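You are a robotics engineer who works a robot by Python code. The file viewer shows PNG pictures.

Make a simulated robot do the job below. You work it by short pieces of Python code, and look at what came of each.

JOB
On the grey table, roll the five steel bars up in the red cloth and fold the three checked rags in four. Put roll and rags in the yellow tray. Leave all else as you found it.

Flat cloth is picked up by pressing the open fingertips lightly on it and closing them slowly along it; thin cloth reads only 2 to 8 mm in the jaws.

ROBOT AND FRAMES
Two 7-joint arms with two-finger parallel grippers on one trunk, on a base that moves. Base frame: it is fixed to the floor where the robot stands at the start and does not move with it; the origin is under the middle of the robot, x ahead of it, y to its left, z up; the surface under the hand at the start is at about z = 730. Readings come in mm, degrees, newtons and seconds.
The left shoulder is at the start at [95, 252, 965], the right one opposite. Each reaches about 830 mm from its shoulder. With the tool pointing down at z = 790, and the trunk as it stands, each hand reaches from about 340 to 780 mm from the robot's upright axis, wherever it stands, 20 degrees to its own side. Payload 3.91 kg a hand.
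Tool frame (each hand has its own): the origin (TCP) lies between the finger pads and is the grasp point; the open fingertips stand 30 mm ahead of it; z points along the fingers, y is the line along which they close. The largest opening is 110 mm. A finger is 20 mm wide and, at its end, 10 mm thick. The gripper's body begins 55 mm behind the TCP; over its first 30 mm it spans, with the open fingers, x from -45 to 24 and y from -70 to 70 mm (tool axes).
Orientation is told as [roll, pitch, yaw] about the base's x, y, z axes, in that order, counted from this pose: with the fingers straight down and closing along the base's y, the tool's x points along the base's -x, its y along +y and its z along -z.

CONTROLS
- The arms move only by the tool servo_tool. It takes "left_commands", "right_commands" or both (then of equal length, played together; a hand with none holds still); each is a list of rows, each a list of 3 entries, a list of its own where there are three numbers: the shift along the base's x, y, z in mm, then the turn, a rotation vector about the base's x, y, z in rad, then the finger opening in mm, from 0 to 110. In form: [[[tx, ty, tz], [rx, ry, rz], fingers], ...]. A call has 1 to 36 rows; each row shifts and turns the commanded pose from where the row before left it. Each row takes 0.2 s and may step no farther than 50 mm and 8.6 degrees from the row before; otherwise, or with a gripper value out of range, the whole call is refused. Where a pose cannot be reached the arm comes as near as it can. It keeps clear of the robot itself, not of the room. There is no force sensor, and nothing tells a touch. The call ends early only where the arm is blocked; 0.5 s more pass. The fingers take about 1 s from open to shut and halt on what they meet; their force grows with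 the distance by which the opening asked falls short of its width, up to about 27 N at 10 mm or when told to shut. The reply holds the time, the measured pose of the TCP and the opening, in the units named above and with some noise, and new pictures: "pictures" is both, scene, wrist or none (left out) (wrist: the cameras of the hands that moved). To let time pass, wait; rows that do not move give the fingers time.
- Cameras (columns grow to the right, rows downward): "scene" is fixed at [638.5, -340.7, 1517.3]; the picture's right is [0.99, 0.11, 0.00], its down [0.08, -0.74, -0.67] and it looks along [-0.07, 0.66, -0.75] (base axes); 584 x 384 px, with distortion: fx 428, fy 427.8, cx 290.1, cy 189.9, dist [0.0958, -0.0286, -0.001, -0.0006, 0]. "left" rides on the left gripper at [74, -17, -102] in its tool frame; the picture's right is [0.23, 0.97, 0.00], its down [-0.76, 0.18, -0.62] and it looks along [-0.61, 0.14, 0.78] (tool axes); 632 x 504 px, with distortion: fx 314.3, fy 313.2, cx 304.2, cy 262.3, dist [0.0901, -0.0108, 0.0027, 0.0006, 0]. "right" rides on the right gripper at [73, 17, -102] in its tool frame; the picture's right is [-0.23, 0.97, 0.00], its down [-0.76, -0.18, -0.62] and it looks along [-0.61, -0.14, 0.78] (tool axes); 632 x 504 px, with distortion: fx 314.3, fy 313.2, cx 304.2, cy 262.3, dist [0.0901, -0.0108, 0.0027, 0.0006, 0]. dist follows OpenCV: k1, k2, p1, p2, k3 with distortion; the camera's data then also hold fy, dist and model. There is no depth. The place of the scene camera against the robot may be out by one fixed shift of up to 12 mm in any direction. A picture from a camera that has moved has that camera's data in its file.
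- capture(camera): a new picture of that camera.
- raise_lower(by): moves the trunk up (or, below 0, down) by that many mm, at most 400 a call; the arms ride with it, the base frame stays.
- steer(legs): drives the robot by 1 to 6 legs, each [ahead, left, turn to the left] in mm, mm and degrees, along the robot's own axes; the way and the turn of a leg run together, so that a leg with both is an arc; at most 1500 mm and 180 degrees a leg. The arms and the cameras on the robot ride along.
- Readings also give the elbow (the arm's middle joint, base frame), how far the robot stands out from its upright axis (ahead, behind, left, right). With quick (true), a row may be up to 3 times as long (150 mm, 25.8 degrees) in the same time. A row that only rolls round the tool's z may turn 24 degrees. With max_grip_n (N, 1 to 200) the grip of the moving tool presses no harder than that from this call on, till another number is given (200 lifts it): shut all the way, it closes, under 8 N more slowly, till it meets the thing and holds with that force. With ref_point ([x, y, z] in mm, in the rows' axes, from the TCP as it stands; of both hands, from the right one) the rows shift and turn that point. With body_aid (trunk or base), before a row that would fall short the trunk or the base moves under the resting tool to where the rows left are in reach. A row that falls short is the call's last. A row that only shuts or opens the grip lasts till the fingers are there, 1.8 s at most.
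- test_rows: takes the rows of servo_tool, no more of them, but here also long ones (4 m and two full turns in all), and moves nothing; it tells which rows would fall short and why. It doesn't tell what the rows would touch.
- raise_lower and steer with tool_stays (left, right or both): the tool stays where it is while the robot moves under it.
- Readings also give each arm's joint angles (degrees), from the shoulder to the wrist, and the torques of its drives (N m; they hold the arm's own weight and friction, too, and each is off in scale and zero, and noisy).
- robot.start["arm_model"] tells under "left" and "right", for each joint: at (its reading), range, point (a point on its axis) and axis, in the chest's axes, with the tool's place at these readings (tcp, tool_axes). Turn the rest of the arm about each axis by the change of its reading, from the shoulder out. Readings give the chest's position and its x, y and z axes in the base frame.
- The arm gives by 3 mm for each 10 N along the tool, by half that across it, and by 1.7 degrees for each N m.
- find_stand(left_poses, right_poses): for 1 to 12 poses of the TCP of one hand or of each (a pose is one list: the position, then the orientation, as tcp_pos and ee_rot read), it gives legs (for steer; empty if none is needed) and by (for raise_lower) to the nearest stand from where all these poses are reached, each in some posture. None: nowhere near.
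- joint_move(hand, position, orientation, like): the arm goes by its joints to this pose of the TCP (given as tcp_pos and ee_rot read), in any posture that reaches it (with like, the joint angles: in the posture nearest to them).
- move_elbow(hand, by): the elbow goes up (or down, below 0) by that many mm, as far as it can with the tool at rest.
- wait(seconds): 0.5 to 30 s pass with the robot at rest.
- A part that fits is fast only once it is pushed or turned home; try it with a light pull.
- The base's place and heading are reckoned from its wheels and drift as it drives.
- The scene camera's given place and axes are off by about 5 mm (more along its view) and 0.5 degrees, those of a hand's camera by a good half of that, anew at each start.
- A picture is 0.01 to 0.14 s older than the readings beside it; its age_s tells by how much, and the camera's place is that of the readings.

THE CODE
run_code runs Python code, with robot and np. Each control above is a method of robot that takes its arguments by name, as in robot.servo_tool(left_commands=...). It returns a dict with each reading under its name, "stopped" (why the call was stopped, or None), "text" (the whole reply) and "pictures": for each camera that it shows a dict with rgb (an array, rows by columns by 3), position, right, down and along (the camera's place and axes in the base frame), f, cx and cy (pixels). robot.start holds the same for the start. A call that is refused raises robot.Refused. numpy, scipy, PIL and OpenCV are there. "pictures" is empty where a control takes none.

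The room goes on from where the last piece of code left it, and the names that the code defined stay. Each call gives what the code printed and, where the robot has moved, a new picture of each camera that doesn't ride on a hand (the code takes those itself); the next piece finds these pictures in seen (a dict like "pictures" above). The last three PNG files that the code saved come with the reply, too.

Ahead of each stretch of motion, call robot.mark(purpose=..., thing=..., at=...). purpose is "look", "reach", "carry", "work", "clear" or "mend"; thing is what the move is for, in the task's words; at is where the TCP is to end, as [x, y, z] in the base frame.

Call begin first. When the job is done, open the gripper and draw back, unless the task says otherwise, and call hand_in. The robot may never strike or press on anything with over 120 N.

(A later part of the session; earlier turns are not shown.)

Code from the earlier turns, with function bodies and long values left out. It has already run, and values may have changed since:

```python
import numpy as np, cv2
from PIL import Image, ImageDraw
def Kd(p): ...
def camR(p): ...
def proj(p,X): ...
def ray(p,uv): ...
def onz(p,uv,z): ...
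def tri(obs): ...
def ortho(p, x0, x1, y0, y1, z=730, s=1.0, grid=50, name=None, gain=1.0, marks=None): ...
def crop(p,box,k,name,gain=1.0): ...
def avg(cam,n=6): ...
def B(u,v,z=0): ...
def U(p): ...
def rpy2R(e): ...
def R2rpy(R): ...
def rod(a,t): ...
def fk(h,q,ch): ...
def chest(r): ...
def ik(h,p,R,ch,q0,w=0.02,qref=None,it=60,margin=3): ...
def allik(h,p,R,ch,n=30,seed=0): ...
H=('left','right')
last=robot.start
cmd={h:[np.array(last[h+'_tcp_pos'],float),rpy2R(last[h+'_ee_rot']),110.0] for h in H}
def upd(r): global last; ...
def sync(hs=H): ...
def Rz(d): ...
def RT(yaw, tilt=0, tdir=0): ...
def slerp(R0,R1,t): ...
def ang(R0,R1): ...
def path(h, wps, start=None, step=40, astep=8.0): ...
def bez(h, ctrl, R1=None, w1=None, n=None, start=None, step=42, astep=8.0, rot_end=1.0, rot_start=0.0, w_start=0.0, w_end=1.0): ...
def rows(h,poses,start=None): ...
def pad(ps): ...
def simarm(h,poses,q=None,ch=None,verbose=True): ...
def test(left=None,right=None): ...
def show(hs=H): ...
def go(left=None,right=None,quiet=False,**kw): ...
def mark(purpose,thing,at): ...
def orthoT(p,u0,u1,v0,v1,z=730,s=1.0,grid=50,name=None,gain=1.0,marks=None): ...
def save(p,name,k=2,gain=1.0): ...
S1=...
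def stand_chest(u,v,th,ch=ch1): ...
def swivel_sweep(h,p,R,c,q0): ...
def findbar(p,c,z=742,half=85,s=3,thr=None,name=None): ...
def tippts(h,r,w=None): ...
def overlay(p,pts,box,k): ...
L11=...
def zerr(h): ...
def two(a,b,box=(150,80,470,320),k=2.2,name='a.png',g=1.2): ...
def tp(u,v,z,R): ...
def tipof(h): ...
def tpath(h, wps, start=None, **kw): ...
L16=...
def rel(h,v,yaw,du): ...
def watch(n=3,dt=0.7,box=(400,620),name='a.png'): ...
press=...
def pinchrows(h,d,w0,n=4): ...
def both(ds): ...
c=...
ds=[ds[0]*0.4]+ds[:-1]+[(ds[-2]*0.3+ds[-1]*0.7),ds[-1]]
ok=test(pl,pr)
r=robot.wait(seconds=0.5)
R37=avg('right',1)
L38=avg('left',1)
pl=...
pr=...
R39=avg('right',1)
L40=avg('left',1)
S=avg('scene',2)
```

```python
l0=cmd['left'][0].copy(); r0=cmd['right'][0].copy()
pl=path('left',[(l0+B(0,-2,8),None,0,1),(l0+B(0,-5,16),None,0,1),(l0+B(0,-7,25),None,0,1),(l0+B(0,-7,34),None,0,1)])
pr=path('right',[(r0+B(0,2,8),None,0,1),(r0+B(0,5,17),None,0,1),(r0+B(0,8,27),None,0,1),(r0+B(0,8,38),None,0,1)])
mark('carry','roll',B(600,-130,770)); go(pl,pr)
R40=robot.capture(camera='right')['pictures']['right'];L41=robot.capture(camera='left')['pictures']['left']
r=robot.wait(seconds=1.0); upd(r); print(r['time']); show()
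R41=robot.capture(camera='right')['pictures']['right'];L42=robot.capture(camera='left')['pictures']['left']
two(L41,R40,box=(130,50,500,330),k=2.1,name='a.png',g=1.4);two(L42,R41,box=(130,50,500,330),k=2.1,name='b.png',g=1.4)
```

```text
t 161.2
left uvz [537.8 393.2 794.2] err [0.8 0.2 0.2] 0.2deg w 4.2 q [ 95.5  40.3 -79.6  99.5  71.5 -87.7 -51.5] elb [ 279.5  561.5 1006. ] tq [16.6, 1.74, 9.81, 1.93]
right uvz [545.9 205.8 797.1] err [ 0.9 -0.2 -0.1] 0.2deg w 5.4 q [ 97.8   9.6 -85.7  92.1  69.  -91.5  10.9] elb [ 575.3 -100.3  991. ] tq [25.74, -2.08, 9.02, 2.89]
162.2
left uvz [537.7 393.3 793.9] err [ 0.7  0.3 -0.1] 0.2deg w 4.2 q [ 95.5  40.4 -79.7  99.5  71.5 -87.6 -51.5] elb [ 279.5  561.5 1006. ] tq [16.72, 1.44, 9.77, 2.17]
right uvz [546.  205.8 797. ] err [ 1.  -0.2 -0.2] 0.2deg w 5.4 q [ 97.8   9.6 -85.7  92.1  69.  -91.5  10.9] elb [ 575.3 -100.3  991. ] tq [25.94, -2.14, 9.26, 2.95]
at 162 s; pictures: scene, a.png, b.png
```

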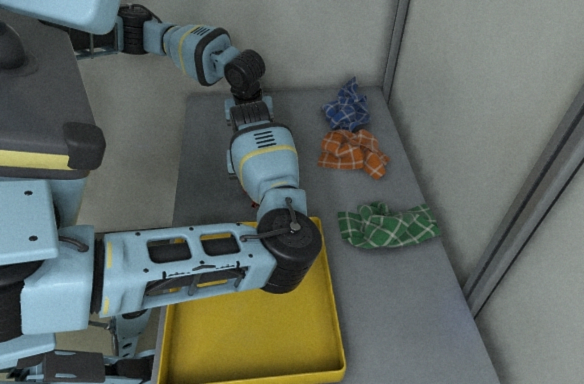

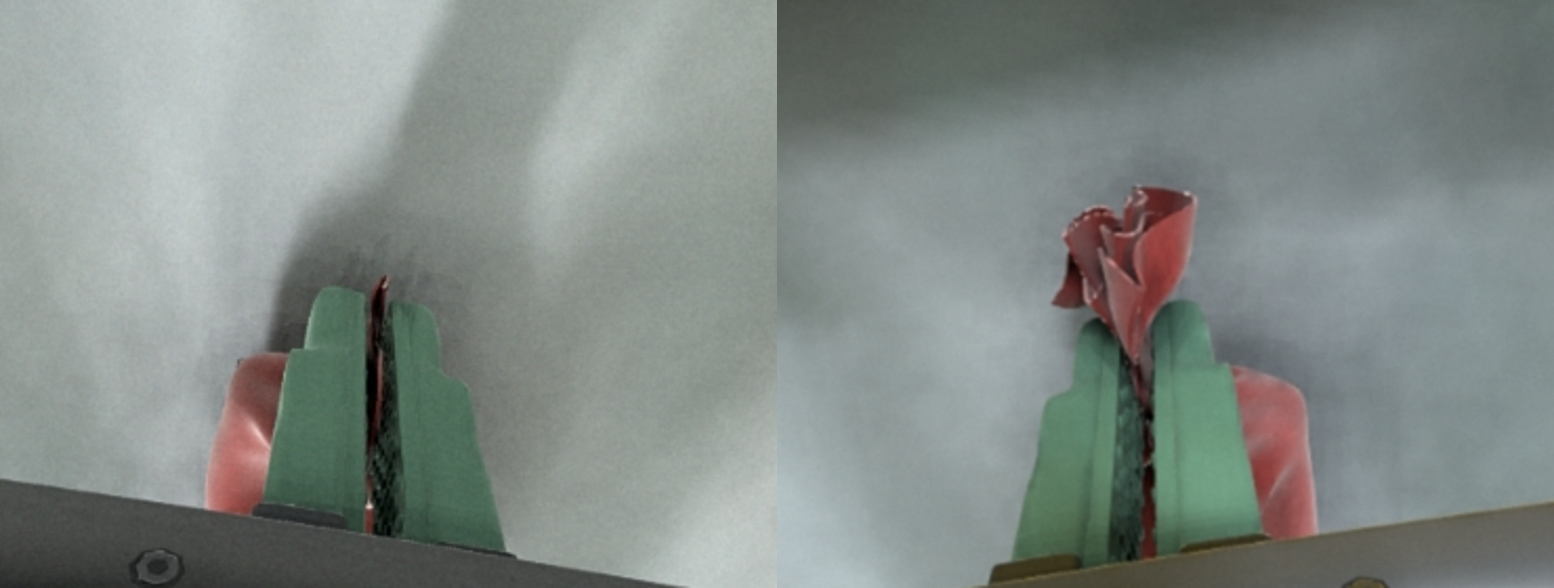

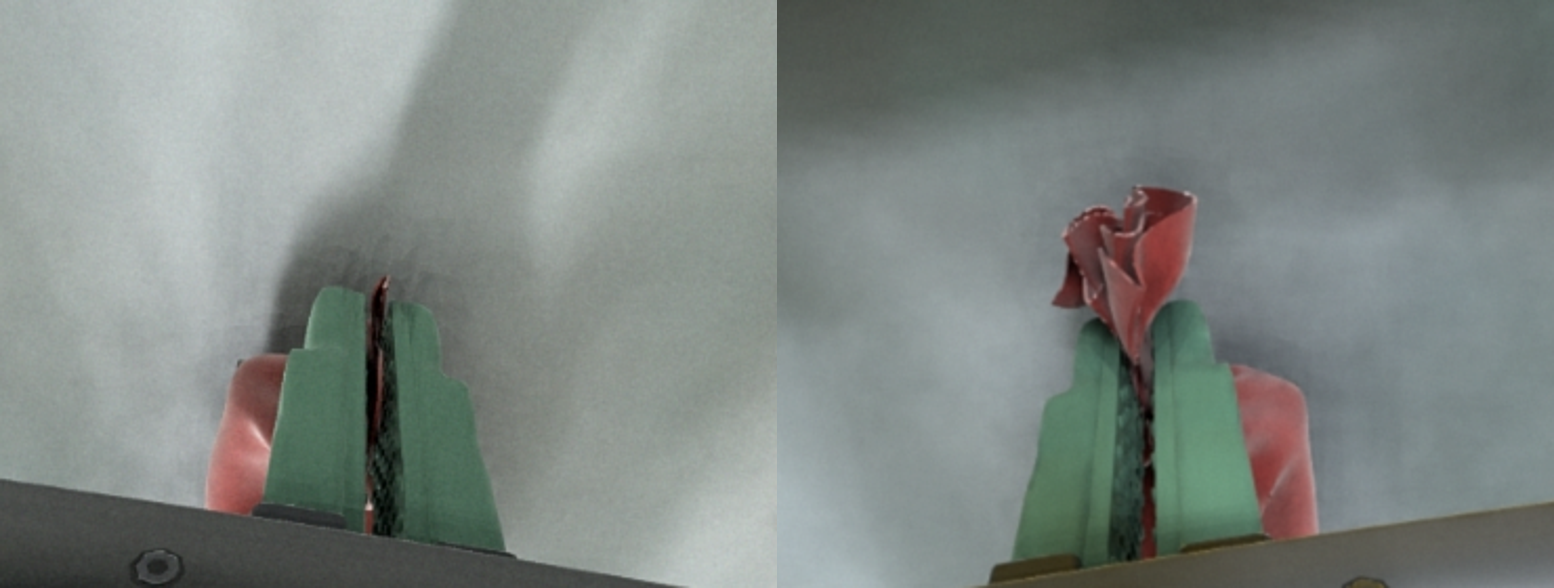

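```python
pl,pr=both([(0,0,8),(0,-1,20)])
go(pl,pr)
R42=robot.capture(camera='right')['pictures']['right'];L43=robot.capture(camera='left')['pictures']['left']
two(L43,R42,box=(130,50,500,330),k=2.1,name='a.png',g=1.4)
```

```text
t 163.0
left uvz [537.  392.3 814.6] err [0.  0.3 0.6] 0.2deg w 4.2 q [ 97.   40.8 -78.5 101.   73.  -89.9 -50.8] elb [ 279.7  563.5 1013. ] tq [17.01, 1.36, 9.96, 1.49]
right uvz [545.6 205.4 817.1] err [ 0.6  0.4 -0.1] 0.3deg w 5.4 q [ 99.2   9.8 -84.3  93.5  70.5 -93.5  11.6] elb [ 578.2 -101.4 1000. ] tq [25.83, -2.58, 9.94, 2.07]
at 163 s; pictures: scene, a.png
```

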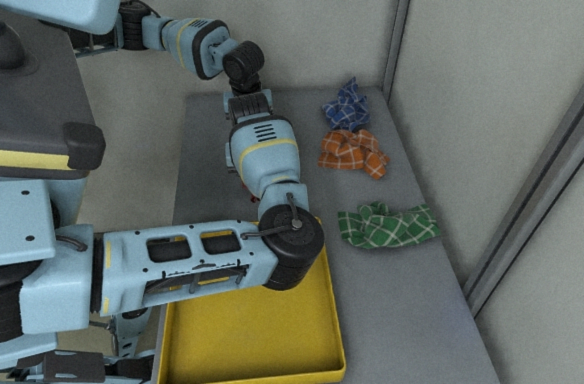

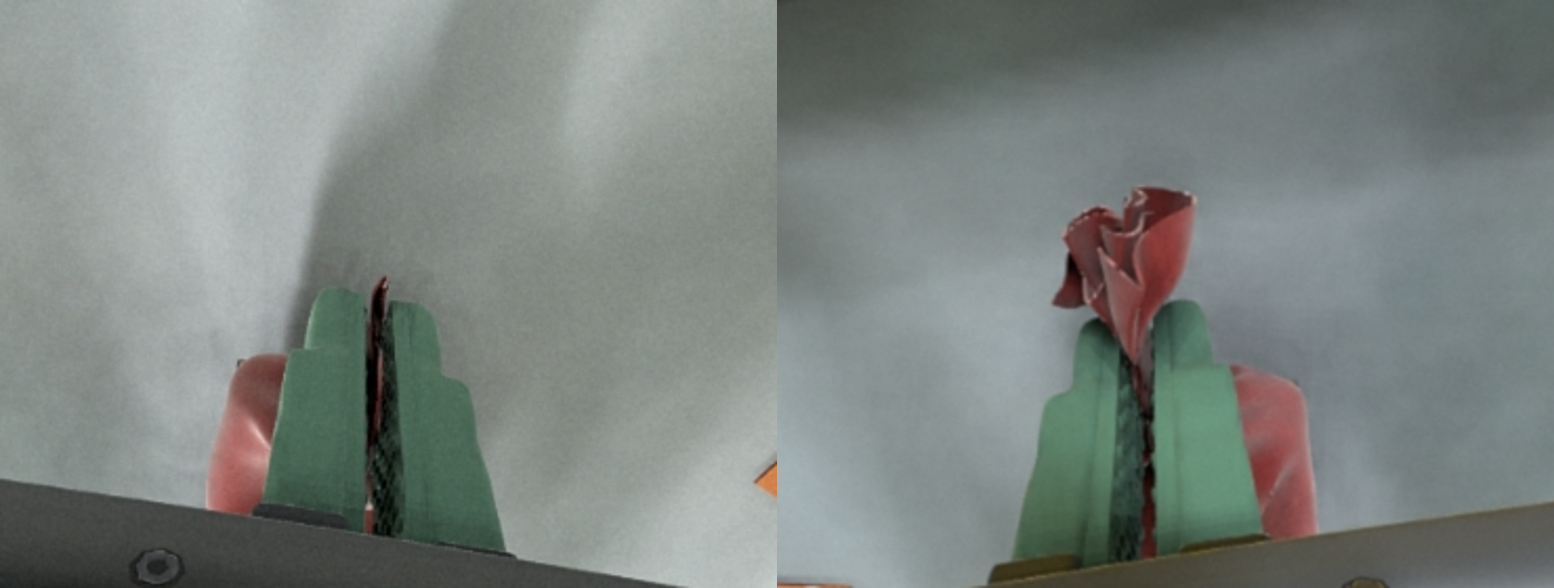

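```python
from scipy.interpolate import BSpline
def curve(ctrl,n,ease=True):
    C=np.array(ctrl,float); k=min(2,len(C)-1); t=np.r_[[0]*k,np.linspace(0,1,len(C)-k+1),[1]*k]
    Q=BSpline(t,C,k)(np.linspace(0,1,400)); s=np.r_[0,np.cumsum(np.linalg.norm(np.diff(Q,axis=0),axis=1))]
    f=np.arange(1,n+1)/n
    if ease: f=0.25*f+0.75*(3*f**2-2*f**3)
    return np.array([[np.interp(x*s[-1],s,Q[:,j]) for j in range(3)] for x in f])
ds=curve([(0,0,0),(0,-5,40),(5,-60,40),(35,-290,40),(40,-335,38),(40,-335,-15)],17)
print(ds.round())
pl,pr=both(ds)
if test(pl,pr):
    go(pl,pr)
    R43=robot.capture(camera='right')['pictures']['right'];L44=robot.capture(camera='left')['pictures']['left']
    two(L44,R43,box=(0,0,632,350),k=1.25,name='a.png',g=1.1)
```

```text
[[   0.   -1.    9.]
 [   0.   -6.   23.]
 [   1.  -19.   37.]
 [   3.  -41.   40.]
 [   6.  -68.   40.]
 [  10.  -97.   40.]
 [  14. -128.   40.]
 [  18. -160.   40.]
 [  22. -192.   40.]
 [  26. -224.   40.]
 [  30. -255.   40.]
 [  34. -284.   40.]
 [  37. -310.   39.]
 [  39. -329.   27.]
 [  40. -334.    8.]
 [  40. -335.   -6.]
 [  40. -335.  -15.]]
 sim left q end [ 97.5  -8.6 -86.1  76.   67.6 -91.5 -25.9] elbow end [417.6 321.4 992.4] max v 564 min z 992 err 0.1
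 sim right q end [ 90.1  69.4 -80.7 127.7  71.1 -82.1 -11.7] elbow end [ 495.7 -420.8 1044. ] max v -103 min z 1003 err 0.1
 test 17 rows: every row is in reach
t 166.9
left uvz [577.6  57.2 799.4] err [0.6 0.2 0.4] 0.2deg w 4.2 q [ 97.8  -8.6 -86.4  75.9  67.7 -91.3 -25.8] elb [417.5 322.1 993.8] tq [16.15, -4.16, 9.03, 2.86]
right uvz [ 585.4 -130.2  803. ] err [ 0.4 -0.2  0.8] 0.2deg w 5.4 q [ 89.3  69.3 -79.6 127.7  71.  -82.7 -11.9] elb [ 494.8 -421.2 1042.8] tq [16.91, 4.31, 8.78, 2.42]
at 167 s; pictures: scene, a.png
```

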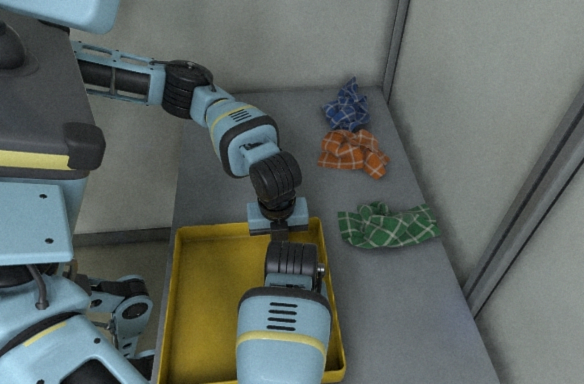

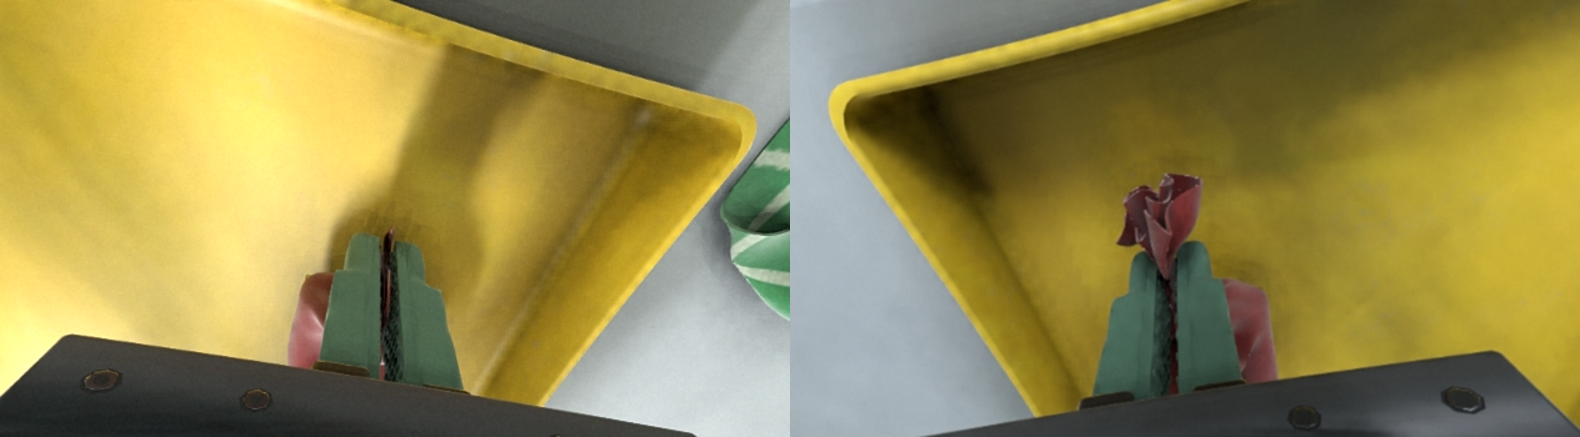

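```python
l0=cmd['left'][0].copy(); r0=cmd['right'][0].copy()
st_=[(2,-9,0),(9,-15,0),(19,-18,0),(29,-21,0),(37,-25,2),(40,-30,4),(40,-33,6)]
pl=[(l0+B(a,c,b),cmd['left'][1],0) for a,b,c in st_]; pr=[(r0+B(a,-c,b-3*(i+1)/7),cmd['right'][1],0) for i,(a,b,c) in enumerate(st_)]
go(pl,pr)
R44=robot.capture(camera='right')['pictures']['right'];L45=robot.capture(camera='left')['pictures']['left']
two(L45,R44,box=(130,50,500,330),k=2.1,name='a.png',g=1.1)
pl=path('left',[(cmd['left'][0]+B(0,0.2,0),None,50,3),(cmd['left'][0]+B(0,4,45),None,56,2),(cmd['left'][0]+B(0,15,110),None,90,2)])
pr=path('right',[(cmd['right'][0]+B(0,-0.2,0),None,50,3),(cmd['right'][0]+B(0,-4,45),None,56,2),(cmd['right'][0]+B(5,-4,110),None,90,2)])
if test(pl,pr):
    mark('clear','roll',pr[-1][0]); go(pl,pr)
    R45=avg('right',1);L46=avg('left',1)
    two(L46,R45,box=(100,0,530,350),k=1.8,name='b.png',g=1.1)
```

```text
t 169.1
left uvz [616.5  62.4 768.3] err [-0.5 -0.6  2.3] 0.2deg w 4.2 q [ 96.4 -12.8 -86.7  61.2  66.7 -86.4 -35.5] elb [417.6 296.6 988.1] tq [15.81, -3.27, 6.86, 1.45]
right uvz [ 624.2 -135.4  768.7] err [-0.8  0.6  2.5] 0.4deg w 5.4 q [ 89.1  66.5 -82.3 117.1  70.5 -77.9 -18.8] elb [ 504.  -409.8 1032.9] tq [16.0, 5.22, 7.95, 0.73]
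 sim left q end [105.3  -9.4 -79.7  70.3  72.9 -96.9 -32.1] elbow end [ 430.2  322.  1037.8] max v 322 min z 988 err 0.1
 sim right q end [ 99.5  70.1 -75.5 122.3  82.3 -90.1 -19.2] elbow end [ 501.1 -420.4 1069.5] max v -409 min z 1032 err 0.1
 test 7 rows: every row is in reach
t 171.8
left uvz [617.5  78.4 876.4] err [0.5 0.4 0.4] 0.2deg w 90.0 q [105.3  -9.1 -79.9  70.6  73.  -96.5 -31.9] elb [ 431.1  323.5 1038.9] tq [16.43, -3.57, 7.79, 1.71]
right uvz [ 630.  -140.6  876.7] err [-0.  -0.6  0.5] 0.3deg w 90.0 q [ 98.1  69.9 -74.1 122.4  82.  -90.9 -19.2] elb [ 500.8 -420.3 1067.9] tq [16.08, 1.62, 8.27, 0.66]
at 172 s; pictures: scene, a.png, b.png
```

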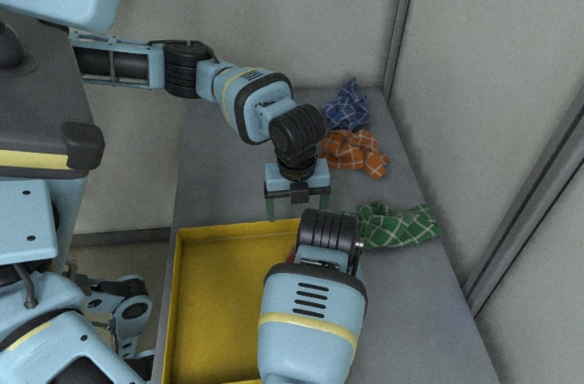

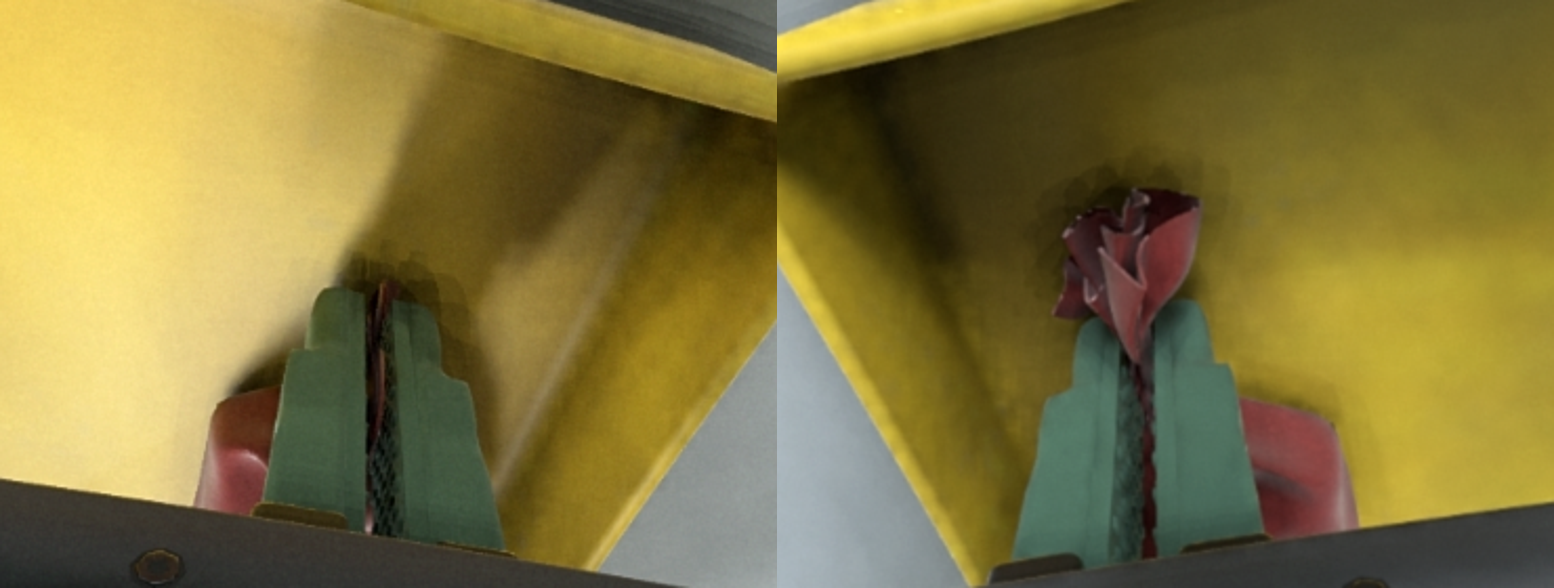

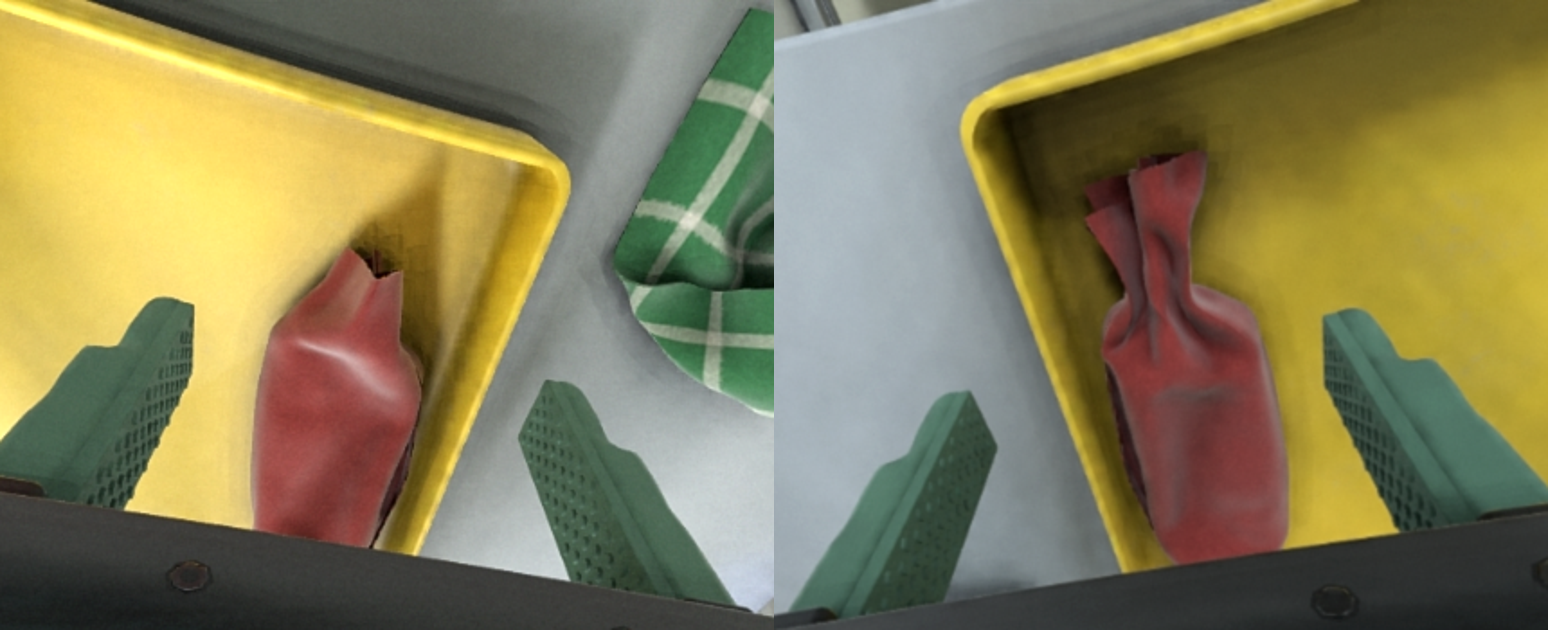

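```python
a=orthoT(R45,520,720,-220,40,z=745,s=3.5,grid=20,gain=1.3);b=orthoT(L46,520,720,-100,160,z=745,s=3.5,grid=20,gain=1.1); Image.fromarray(np.hstack([a,b])).save('a.png')
S2=avg('scene',10)
Image.fromarray(np.hstack([np.array(crop(s,(150,200,360,384),3.5,'tmp.jpg',1.3)) for s in (S1,S2)])).save('b.png')
orthoT(S1,660,960,30,700,z=745,s=2.2,grid=50,name='c.png',gain=1.4)
```

```text
at 172 s; pictures: a.png, b.png, c.png
```

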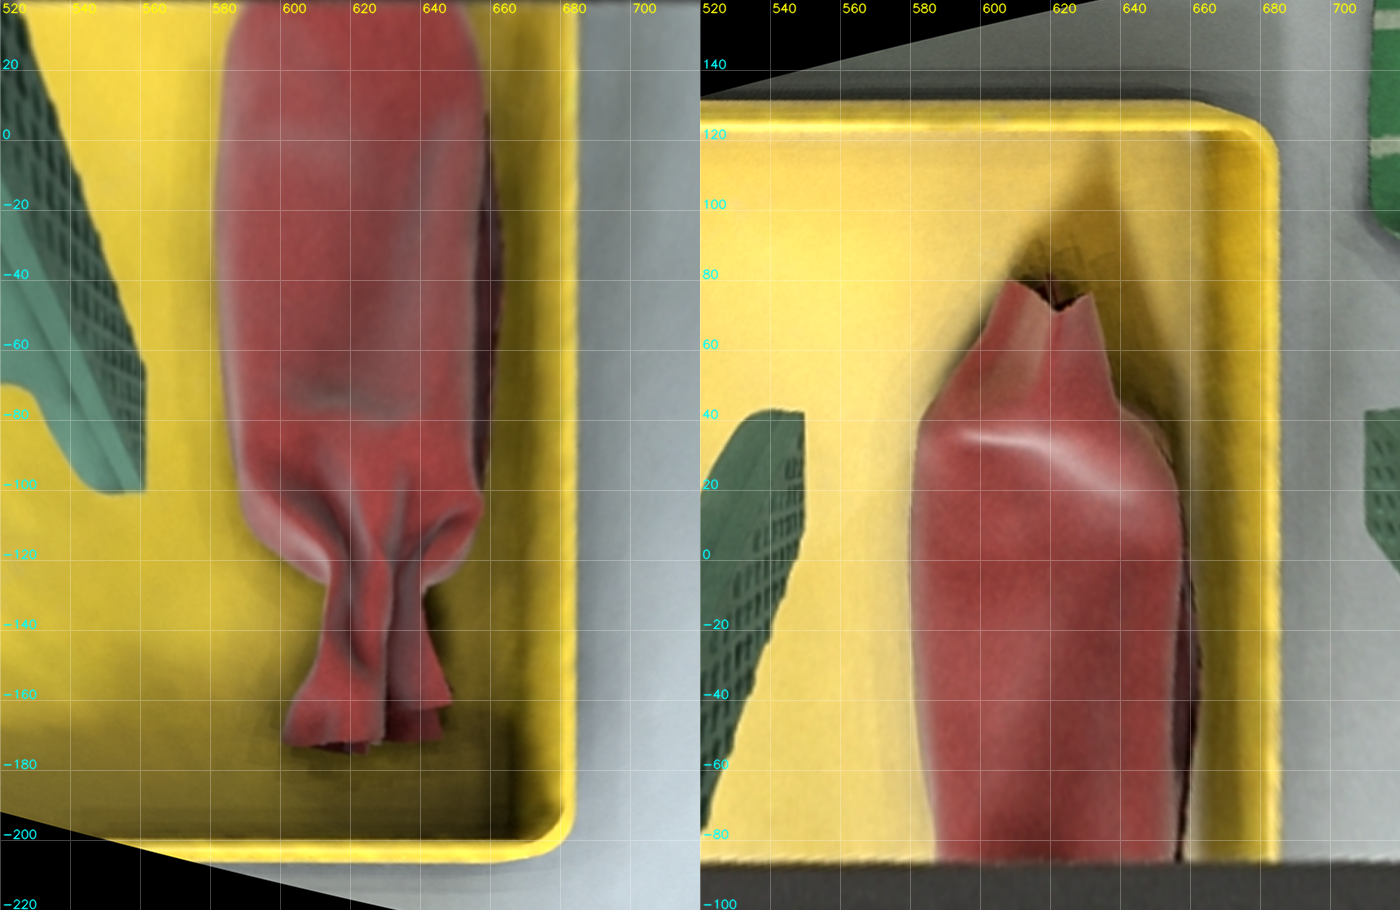

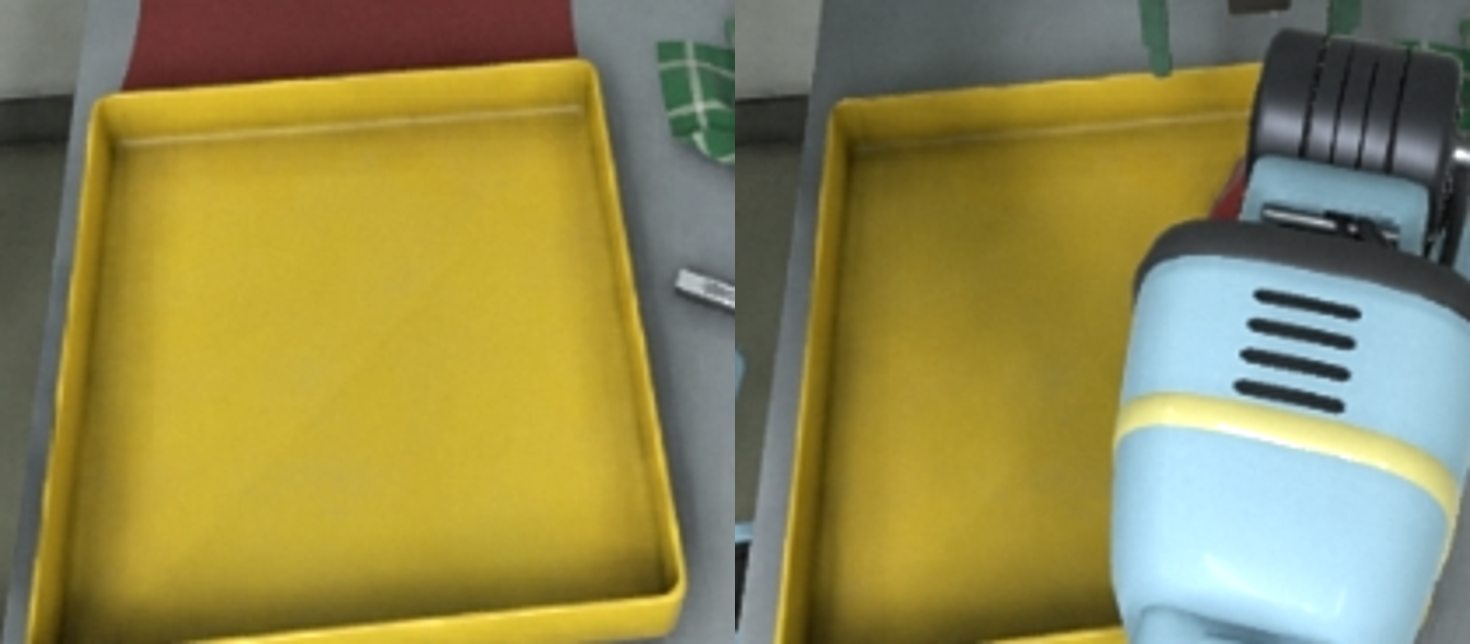

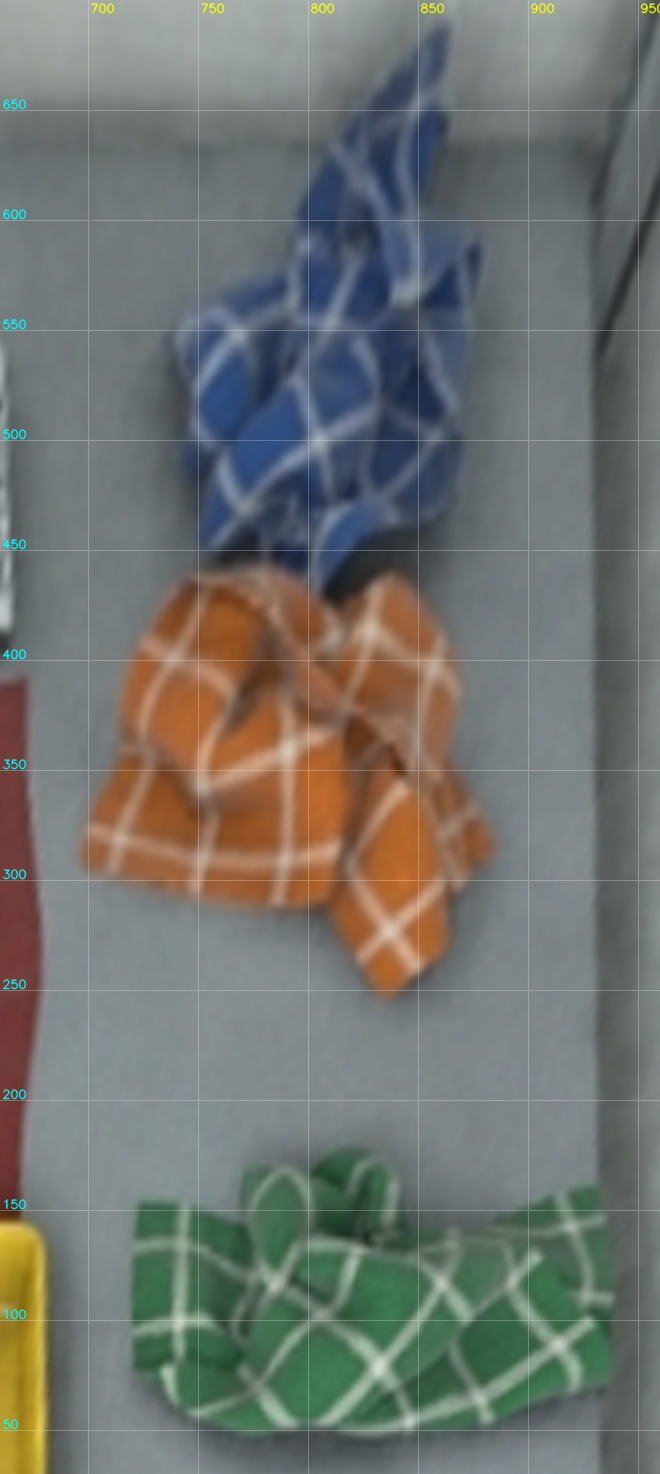

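```python
mark('reach','orange rag',B(700,335,800))
r=robot.steer(legs=[[86,-33,0]]); upd(r); print(r['stopped'],r['robot x, y, heading'],U([*r['robot x, y, heading'][:2],0])); sync(); show()
print([U(fk(h,last[h+'_joint angles'],chest(last))[2][1]) for h in H])
pl=bez('left',[B(700,250,900),B(705,345,890)],RT(-25),60)
pr=bez('right',[B(760,50,900),B(800,200,890)],RT(75),60,n=len(pl))
if test(pl,pr):
    go(pl,pr)
    La=avg('left',2);Ra=avg('right',2)
    two(La,Ra,box=(0,0,632,350),k=1.25,name='a.png',g=1.1)
    a=orthoT(Ra,660,940,200,480,z=735,s=2.8,grid=20,gain=1.2);b=orthoT(La,660,940,200,480,z=735,s=2.8,grid=20,gain=1.1); Image.fromarray(np.hstack([b,a])).save('b.png')
```

```text
stopped in leg 1: the robot was blocked (the scanner: something stands in the base's way); the commanded pose is now the measured one [145.6, 61.6, 30.5] [154.8  32.1   0. ]
left uvz [647.1  78.  876.3] err [0. 0. 0.] 0.0deg w 90.0 q [105.3  -9.2 -80.   70.6  73.  -96.6 -32. ] elb [ 460.4  322.7 1038.9] tq [16.12, -2.89, 7.58, 1.91]
right uvz [ 659.8 -140.6  876.5] err [0. 0. 0.] 0.0deg w 90.0 q [ 98.1  69.9 -74.1 122.3  81.9 -90.8 -19.3] elb [ 531.5 -420.2 1068. ] tq [15.64, 3.21, 8.58, 1.26]
[array([ 134.9,  295.1, 1110.4]), array([ 302.8, -180.1, 1110.4])]
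 sim left q end [105.9  14.9 -71.   64.6  71.8 -98.2   1.8] elbow end [ 419.7  457.5 1045.5] max v 457 min z 1040 err 0.0
 sim right q end [112.   -0.8 -77.2  36.6  75.6 -92.  -19.2] elbow end [ 603.3  -37.8 1076.9] max v -38 min z 1050 err 0.1
 test 9 rows: every row is in reach
t 177.4
left uvz [705.  345.2 889.9] err [-0.   0.2 -0.1] 0.1deg w 60.0 q [105.7  14.9 -70.8  64.8  71.4 -98.4   1.8] elb [ 419.7  457.2 1045. ] tq [19.48, -1.17, 7.17, 2.05]
right uvz [800.  199.5 890.3] err [-0.  -0.5  0.3] 0.1deg w 60.0 q [112.   -0.7 -77.1  36.8  75.3 -92.1 -19.1] elb [ 603.8  -39.  1077. ] tq [31.14, -1.36, 6.25, 2.06]
at 177 s; pictures: scene, a.png, b.png
```

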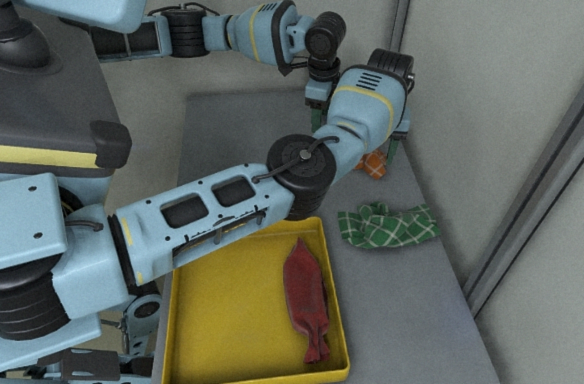

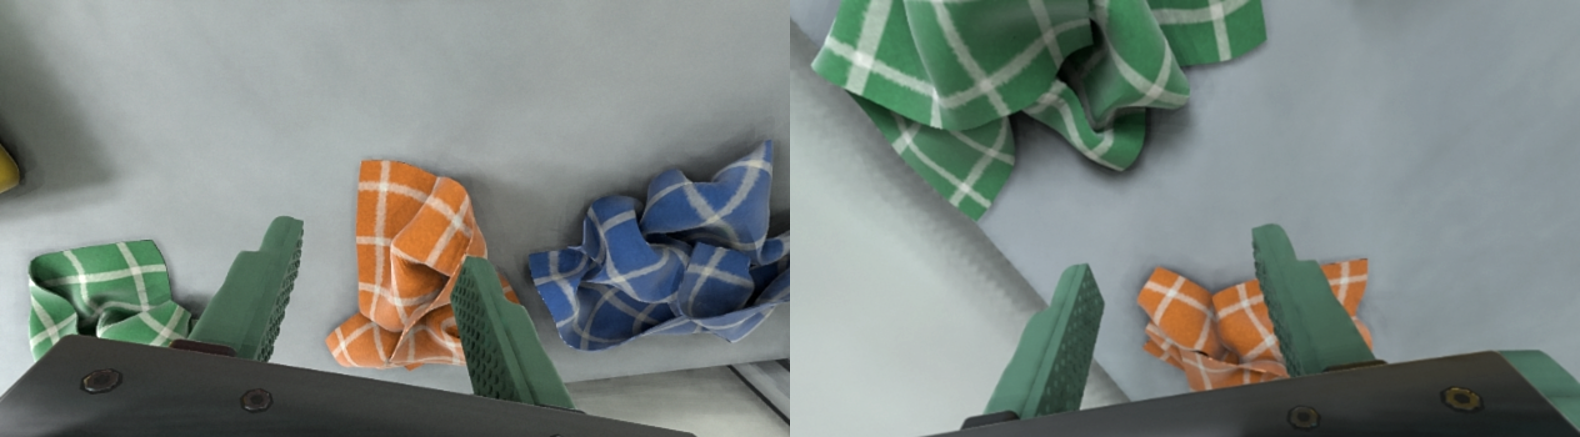

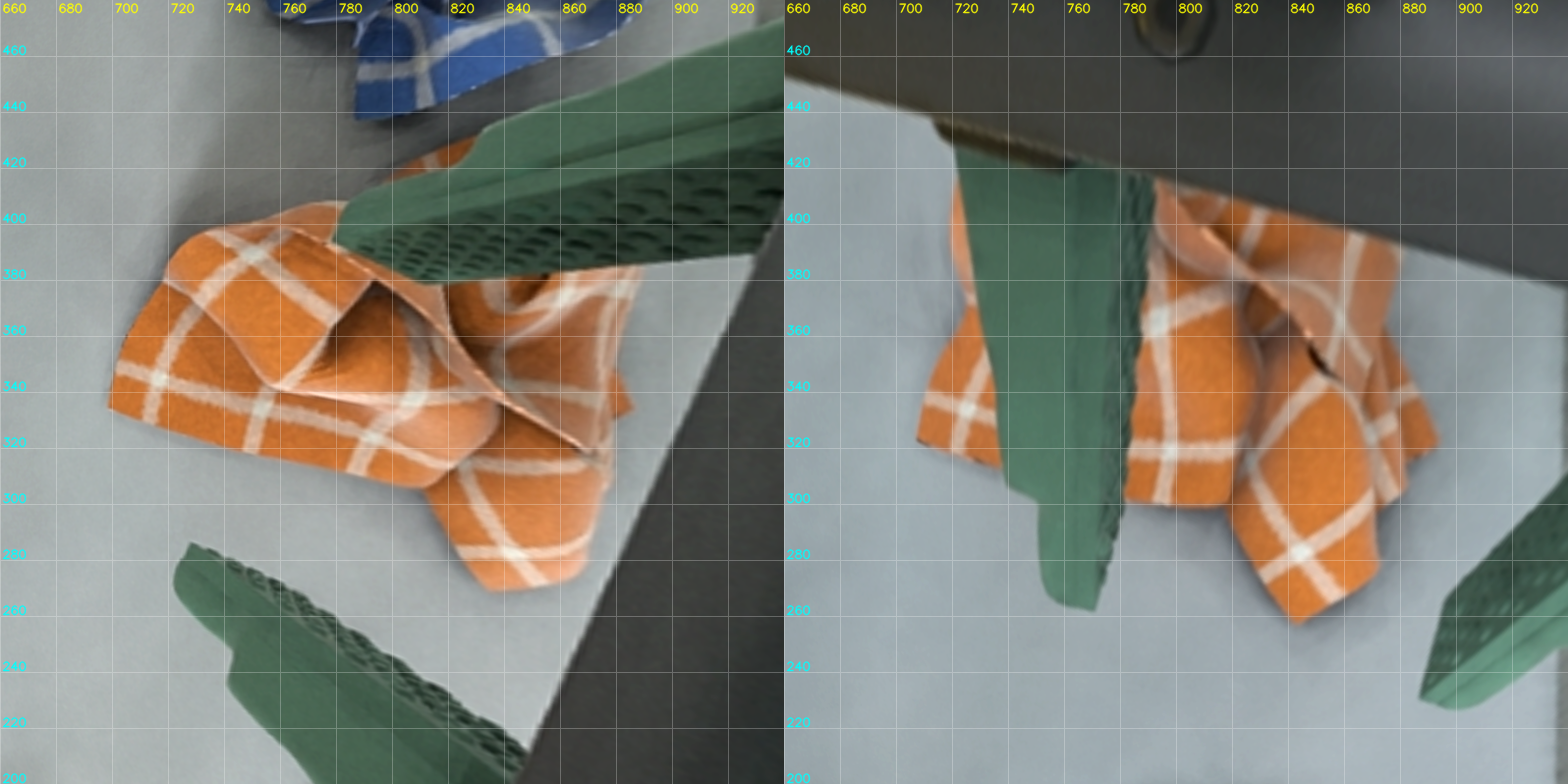

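```python
crop(La,(240,110,440,310),5,'a.png',1.0)
Image.fromarray(np.hstack([np.array(crop(L11,(360,150,632,350),3,'tmp.jpg',1.0)),np.array(crop(L16,(360,90,632,290),3,'tmp.jpg',0.9))])).save('b.png')
crop(Ra,(0,0,420,200),3.5,'c.png',1.1)
```

```text
at 177 s; pictures: a.png, b.png, c.png
```

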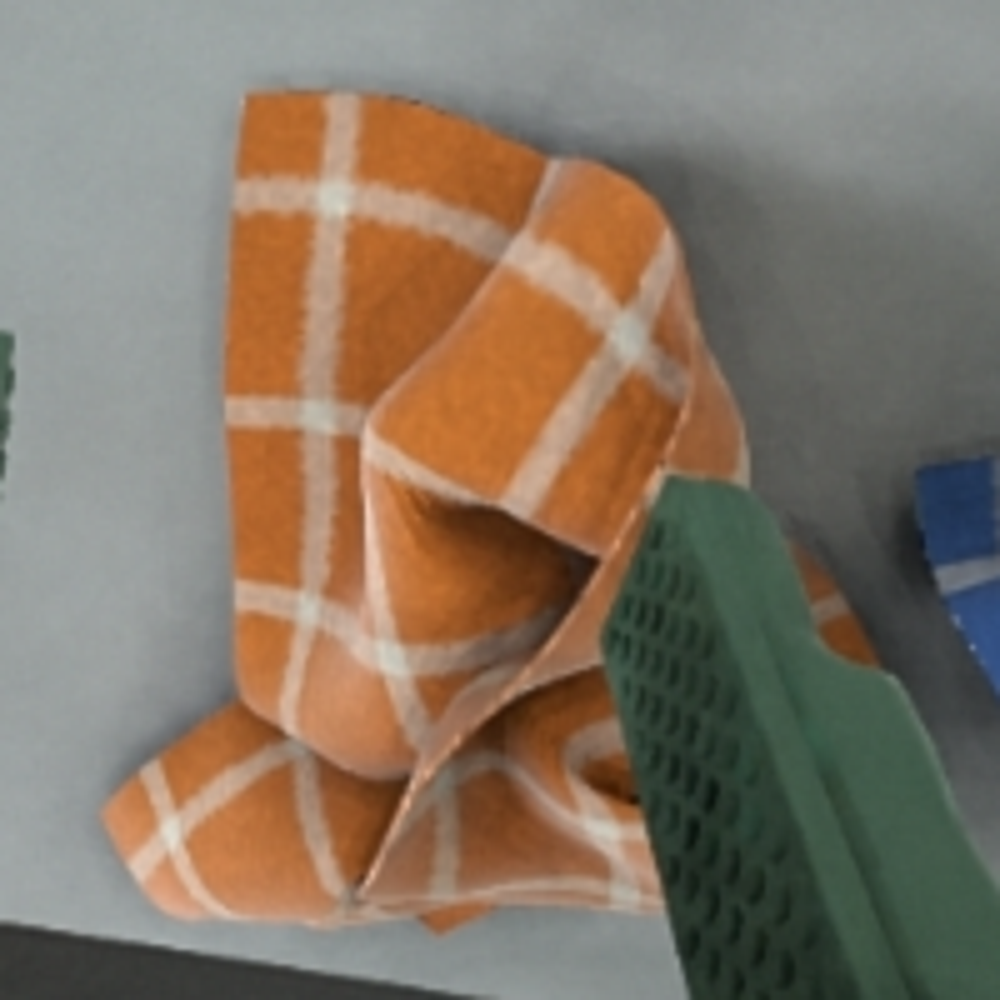

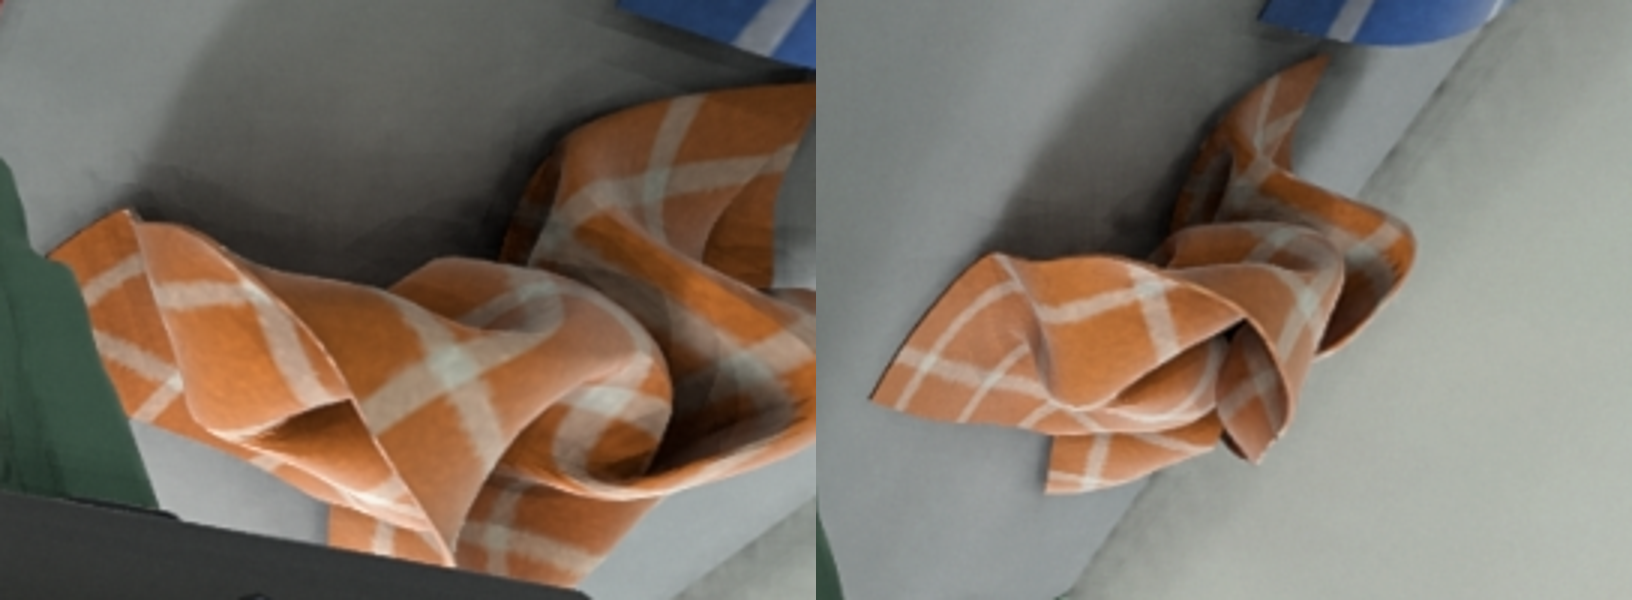

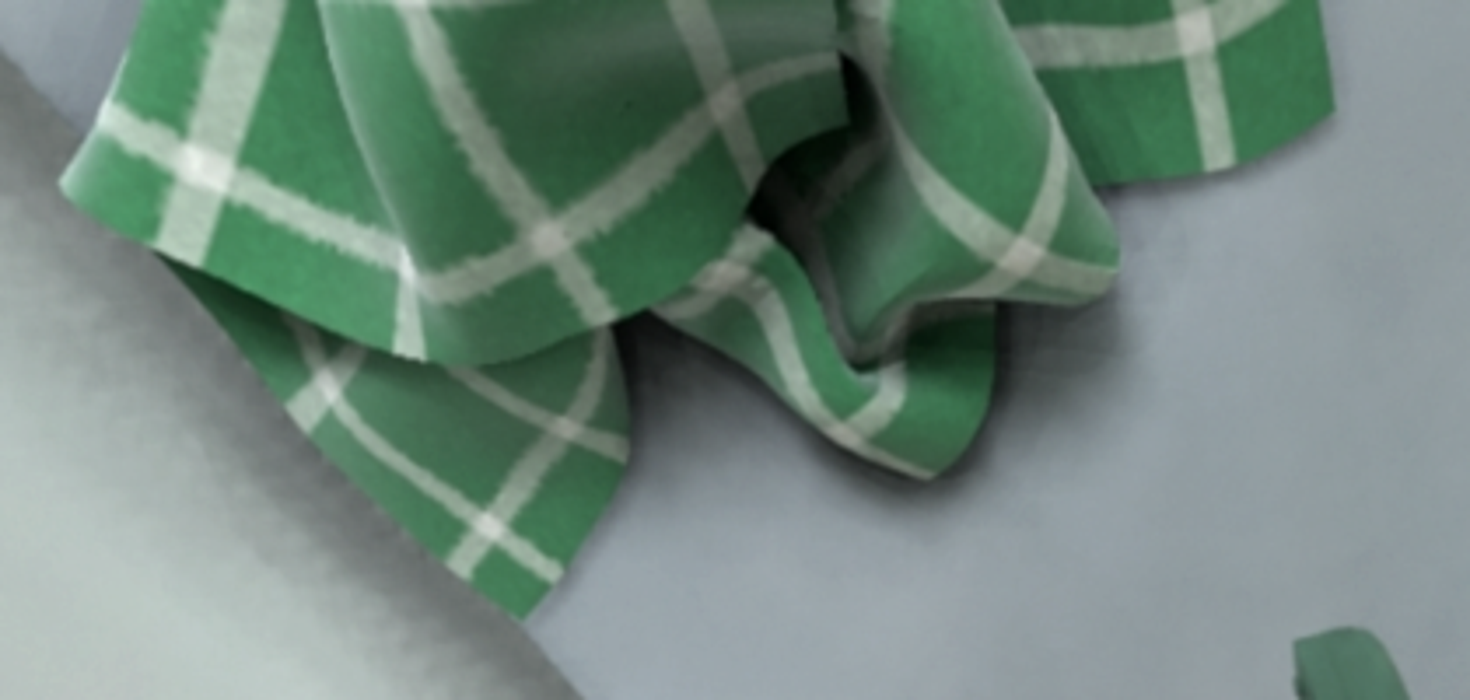

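```python
ZT={'left':759.7,'right':759.2}
def d2(a): return np.array([np.cos(np.radians(a)),np.sin(np.radians(a))])
def pinchpath(h,c,yaw,w=22,zt=None,press=1.7,hover=24,via=(),n=None,start=None,R=None):
    zt=ZT[h] if zt is None else zt; R=RT(yaw) if R is None else R
    top=tp(c[0],c[1],zt-30+hover,R); low=tp(c[0],c[1],zt-30-press,R)
    p=bez(h,list(via)+[top+[0,0,15],top],R,w,n=n,start=start,step=35,rot_end=0.95,w_end=0.8)
    p+=[p[-1]]; p+=path(h,[(low+[0,0,6],None,w,1),(low,None,w,1),(None,None,w,1)],start=p[-1])
    return p
def closerows(h,start=None,n=4,d=(0,0,0.1)):
    p,R,w=start or cmd[h]; d=np.array(d,float)
    return [(p+d*(i+1)/n,R,w*(1-(i+1)/n)) for i in range(n)]+[(p+d,R,0)]
c=np.array([699,335])+13*d2(-14)+15*d2(76)
pl=pinchpath('left',c,-14)
if test(pl):
    mark('reach','corner of the orange rag',pl[-1][0]); go(pl)
    press(['left']); La1=avg('left',1)
    go(closerows('left')); La2=avg('left',1)
    two(La1,La2,box=(160,80,460,330),k=2.6,name='a.png',g=1.1)
```

```text
sim left q end [ 96.2   9.4 -74.   50.4  65.3 -84.6   5.5] elbow end [419.  422.7 989.6] max v 452 min z 990 err 0.1
 test 8 rows: every row is in reach
t 179.2
left uvz [715.5 346.5 760.3] err [0.3 0.1 2.3] 0.1deg w 22.2 q [ 95.7   9.2 -72.4  50.4  63.8 -85.4   5.2] elb [419.  421.6 987.9] tq [16.84, -0.94, 5.11, 2.41]
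t 181.6
left uvz [715.8 346.3 760.3] err [ 0.5 -0.1  2.2] 0.4deg w 0.0 q [ 95.8   9.  -72.4  50.3  63.7 -85.5   5. ] elb [418.7 420.7 987.9] tq [17.02, -1.3, 4.78, 2.34]
at 182 s; pictures: scene, a.png
```

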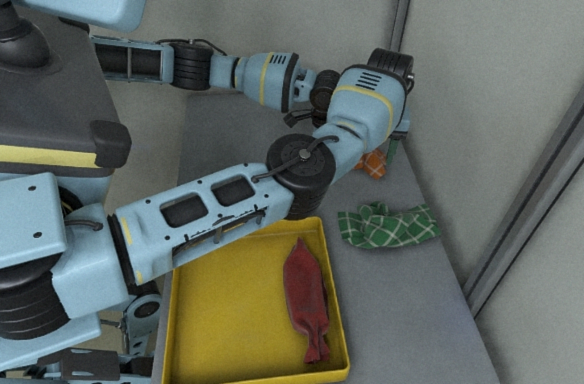

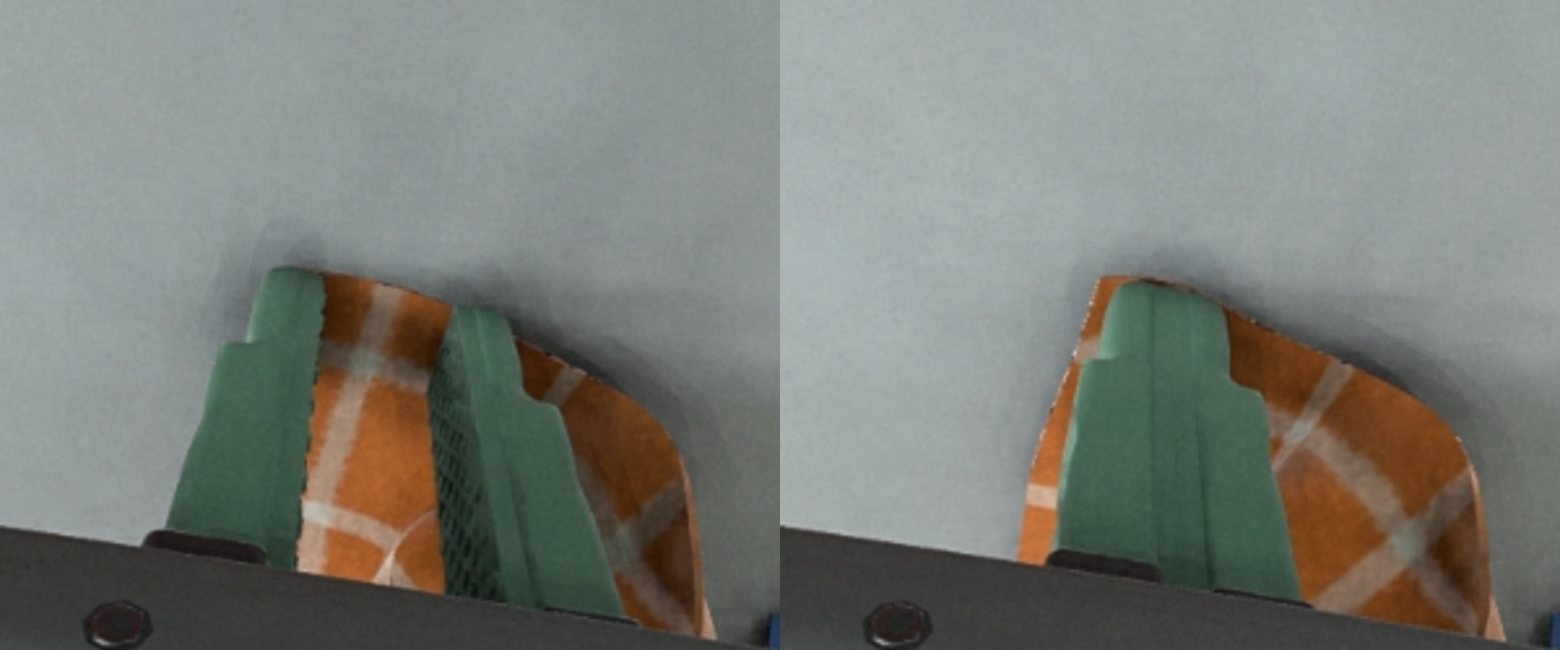

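```python
c=np.array([700,337])+12*d2(-14)+22*d2(76)
R=RT(-14)
pl=path('left',[(cmd['left'][0]+[0,0,10],None,0,1),(B(c[0],c[1],769),None,36,2),(None,None,None,1),(B(c[0],c[1],758),None,36,2),(None,None,None,1)])
mark('mend','corner of the orange rag',pl[-1][0]); go(pl)
La1=avg('left',1)
go(closerows('left',n=7,d=B(*(d2(76)*3),0))); La2=avg('left',1)
two(La1,La2,box=(160,80,460,330),k=2.6,name='a.png',g=1.1)
```

```text
t 183.1
left uvz [716.9 355.8 760.1] err [-0.1  0.4  2.1] 0.4deg w 36.0 q [ 96.6   9.5 -73.7  48.8  65.6 -84.4   3.6] elb [419.3 423.6 992.1] tq [17.16, -1.55, 4.94, 1.75]
t 191.0
left uvz [717.5 357.9 760.2] err [-0.2 -0.5  2.2] 0.4deg w 0.0 q [ 96.5   9.7 -73.6  48.9  65.4 -84.3   3.4] elb [418.6 424.9 992. ] tq [17.17, -0.79, 4.96, 1.85]
at 191 s; pictures: scene, a.png
```

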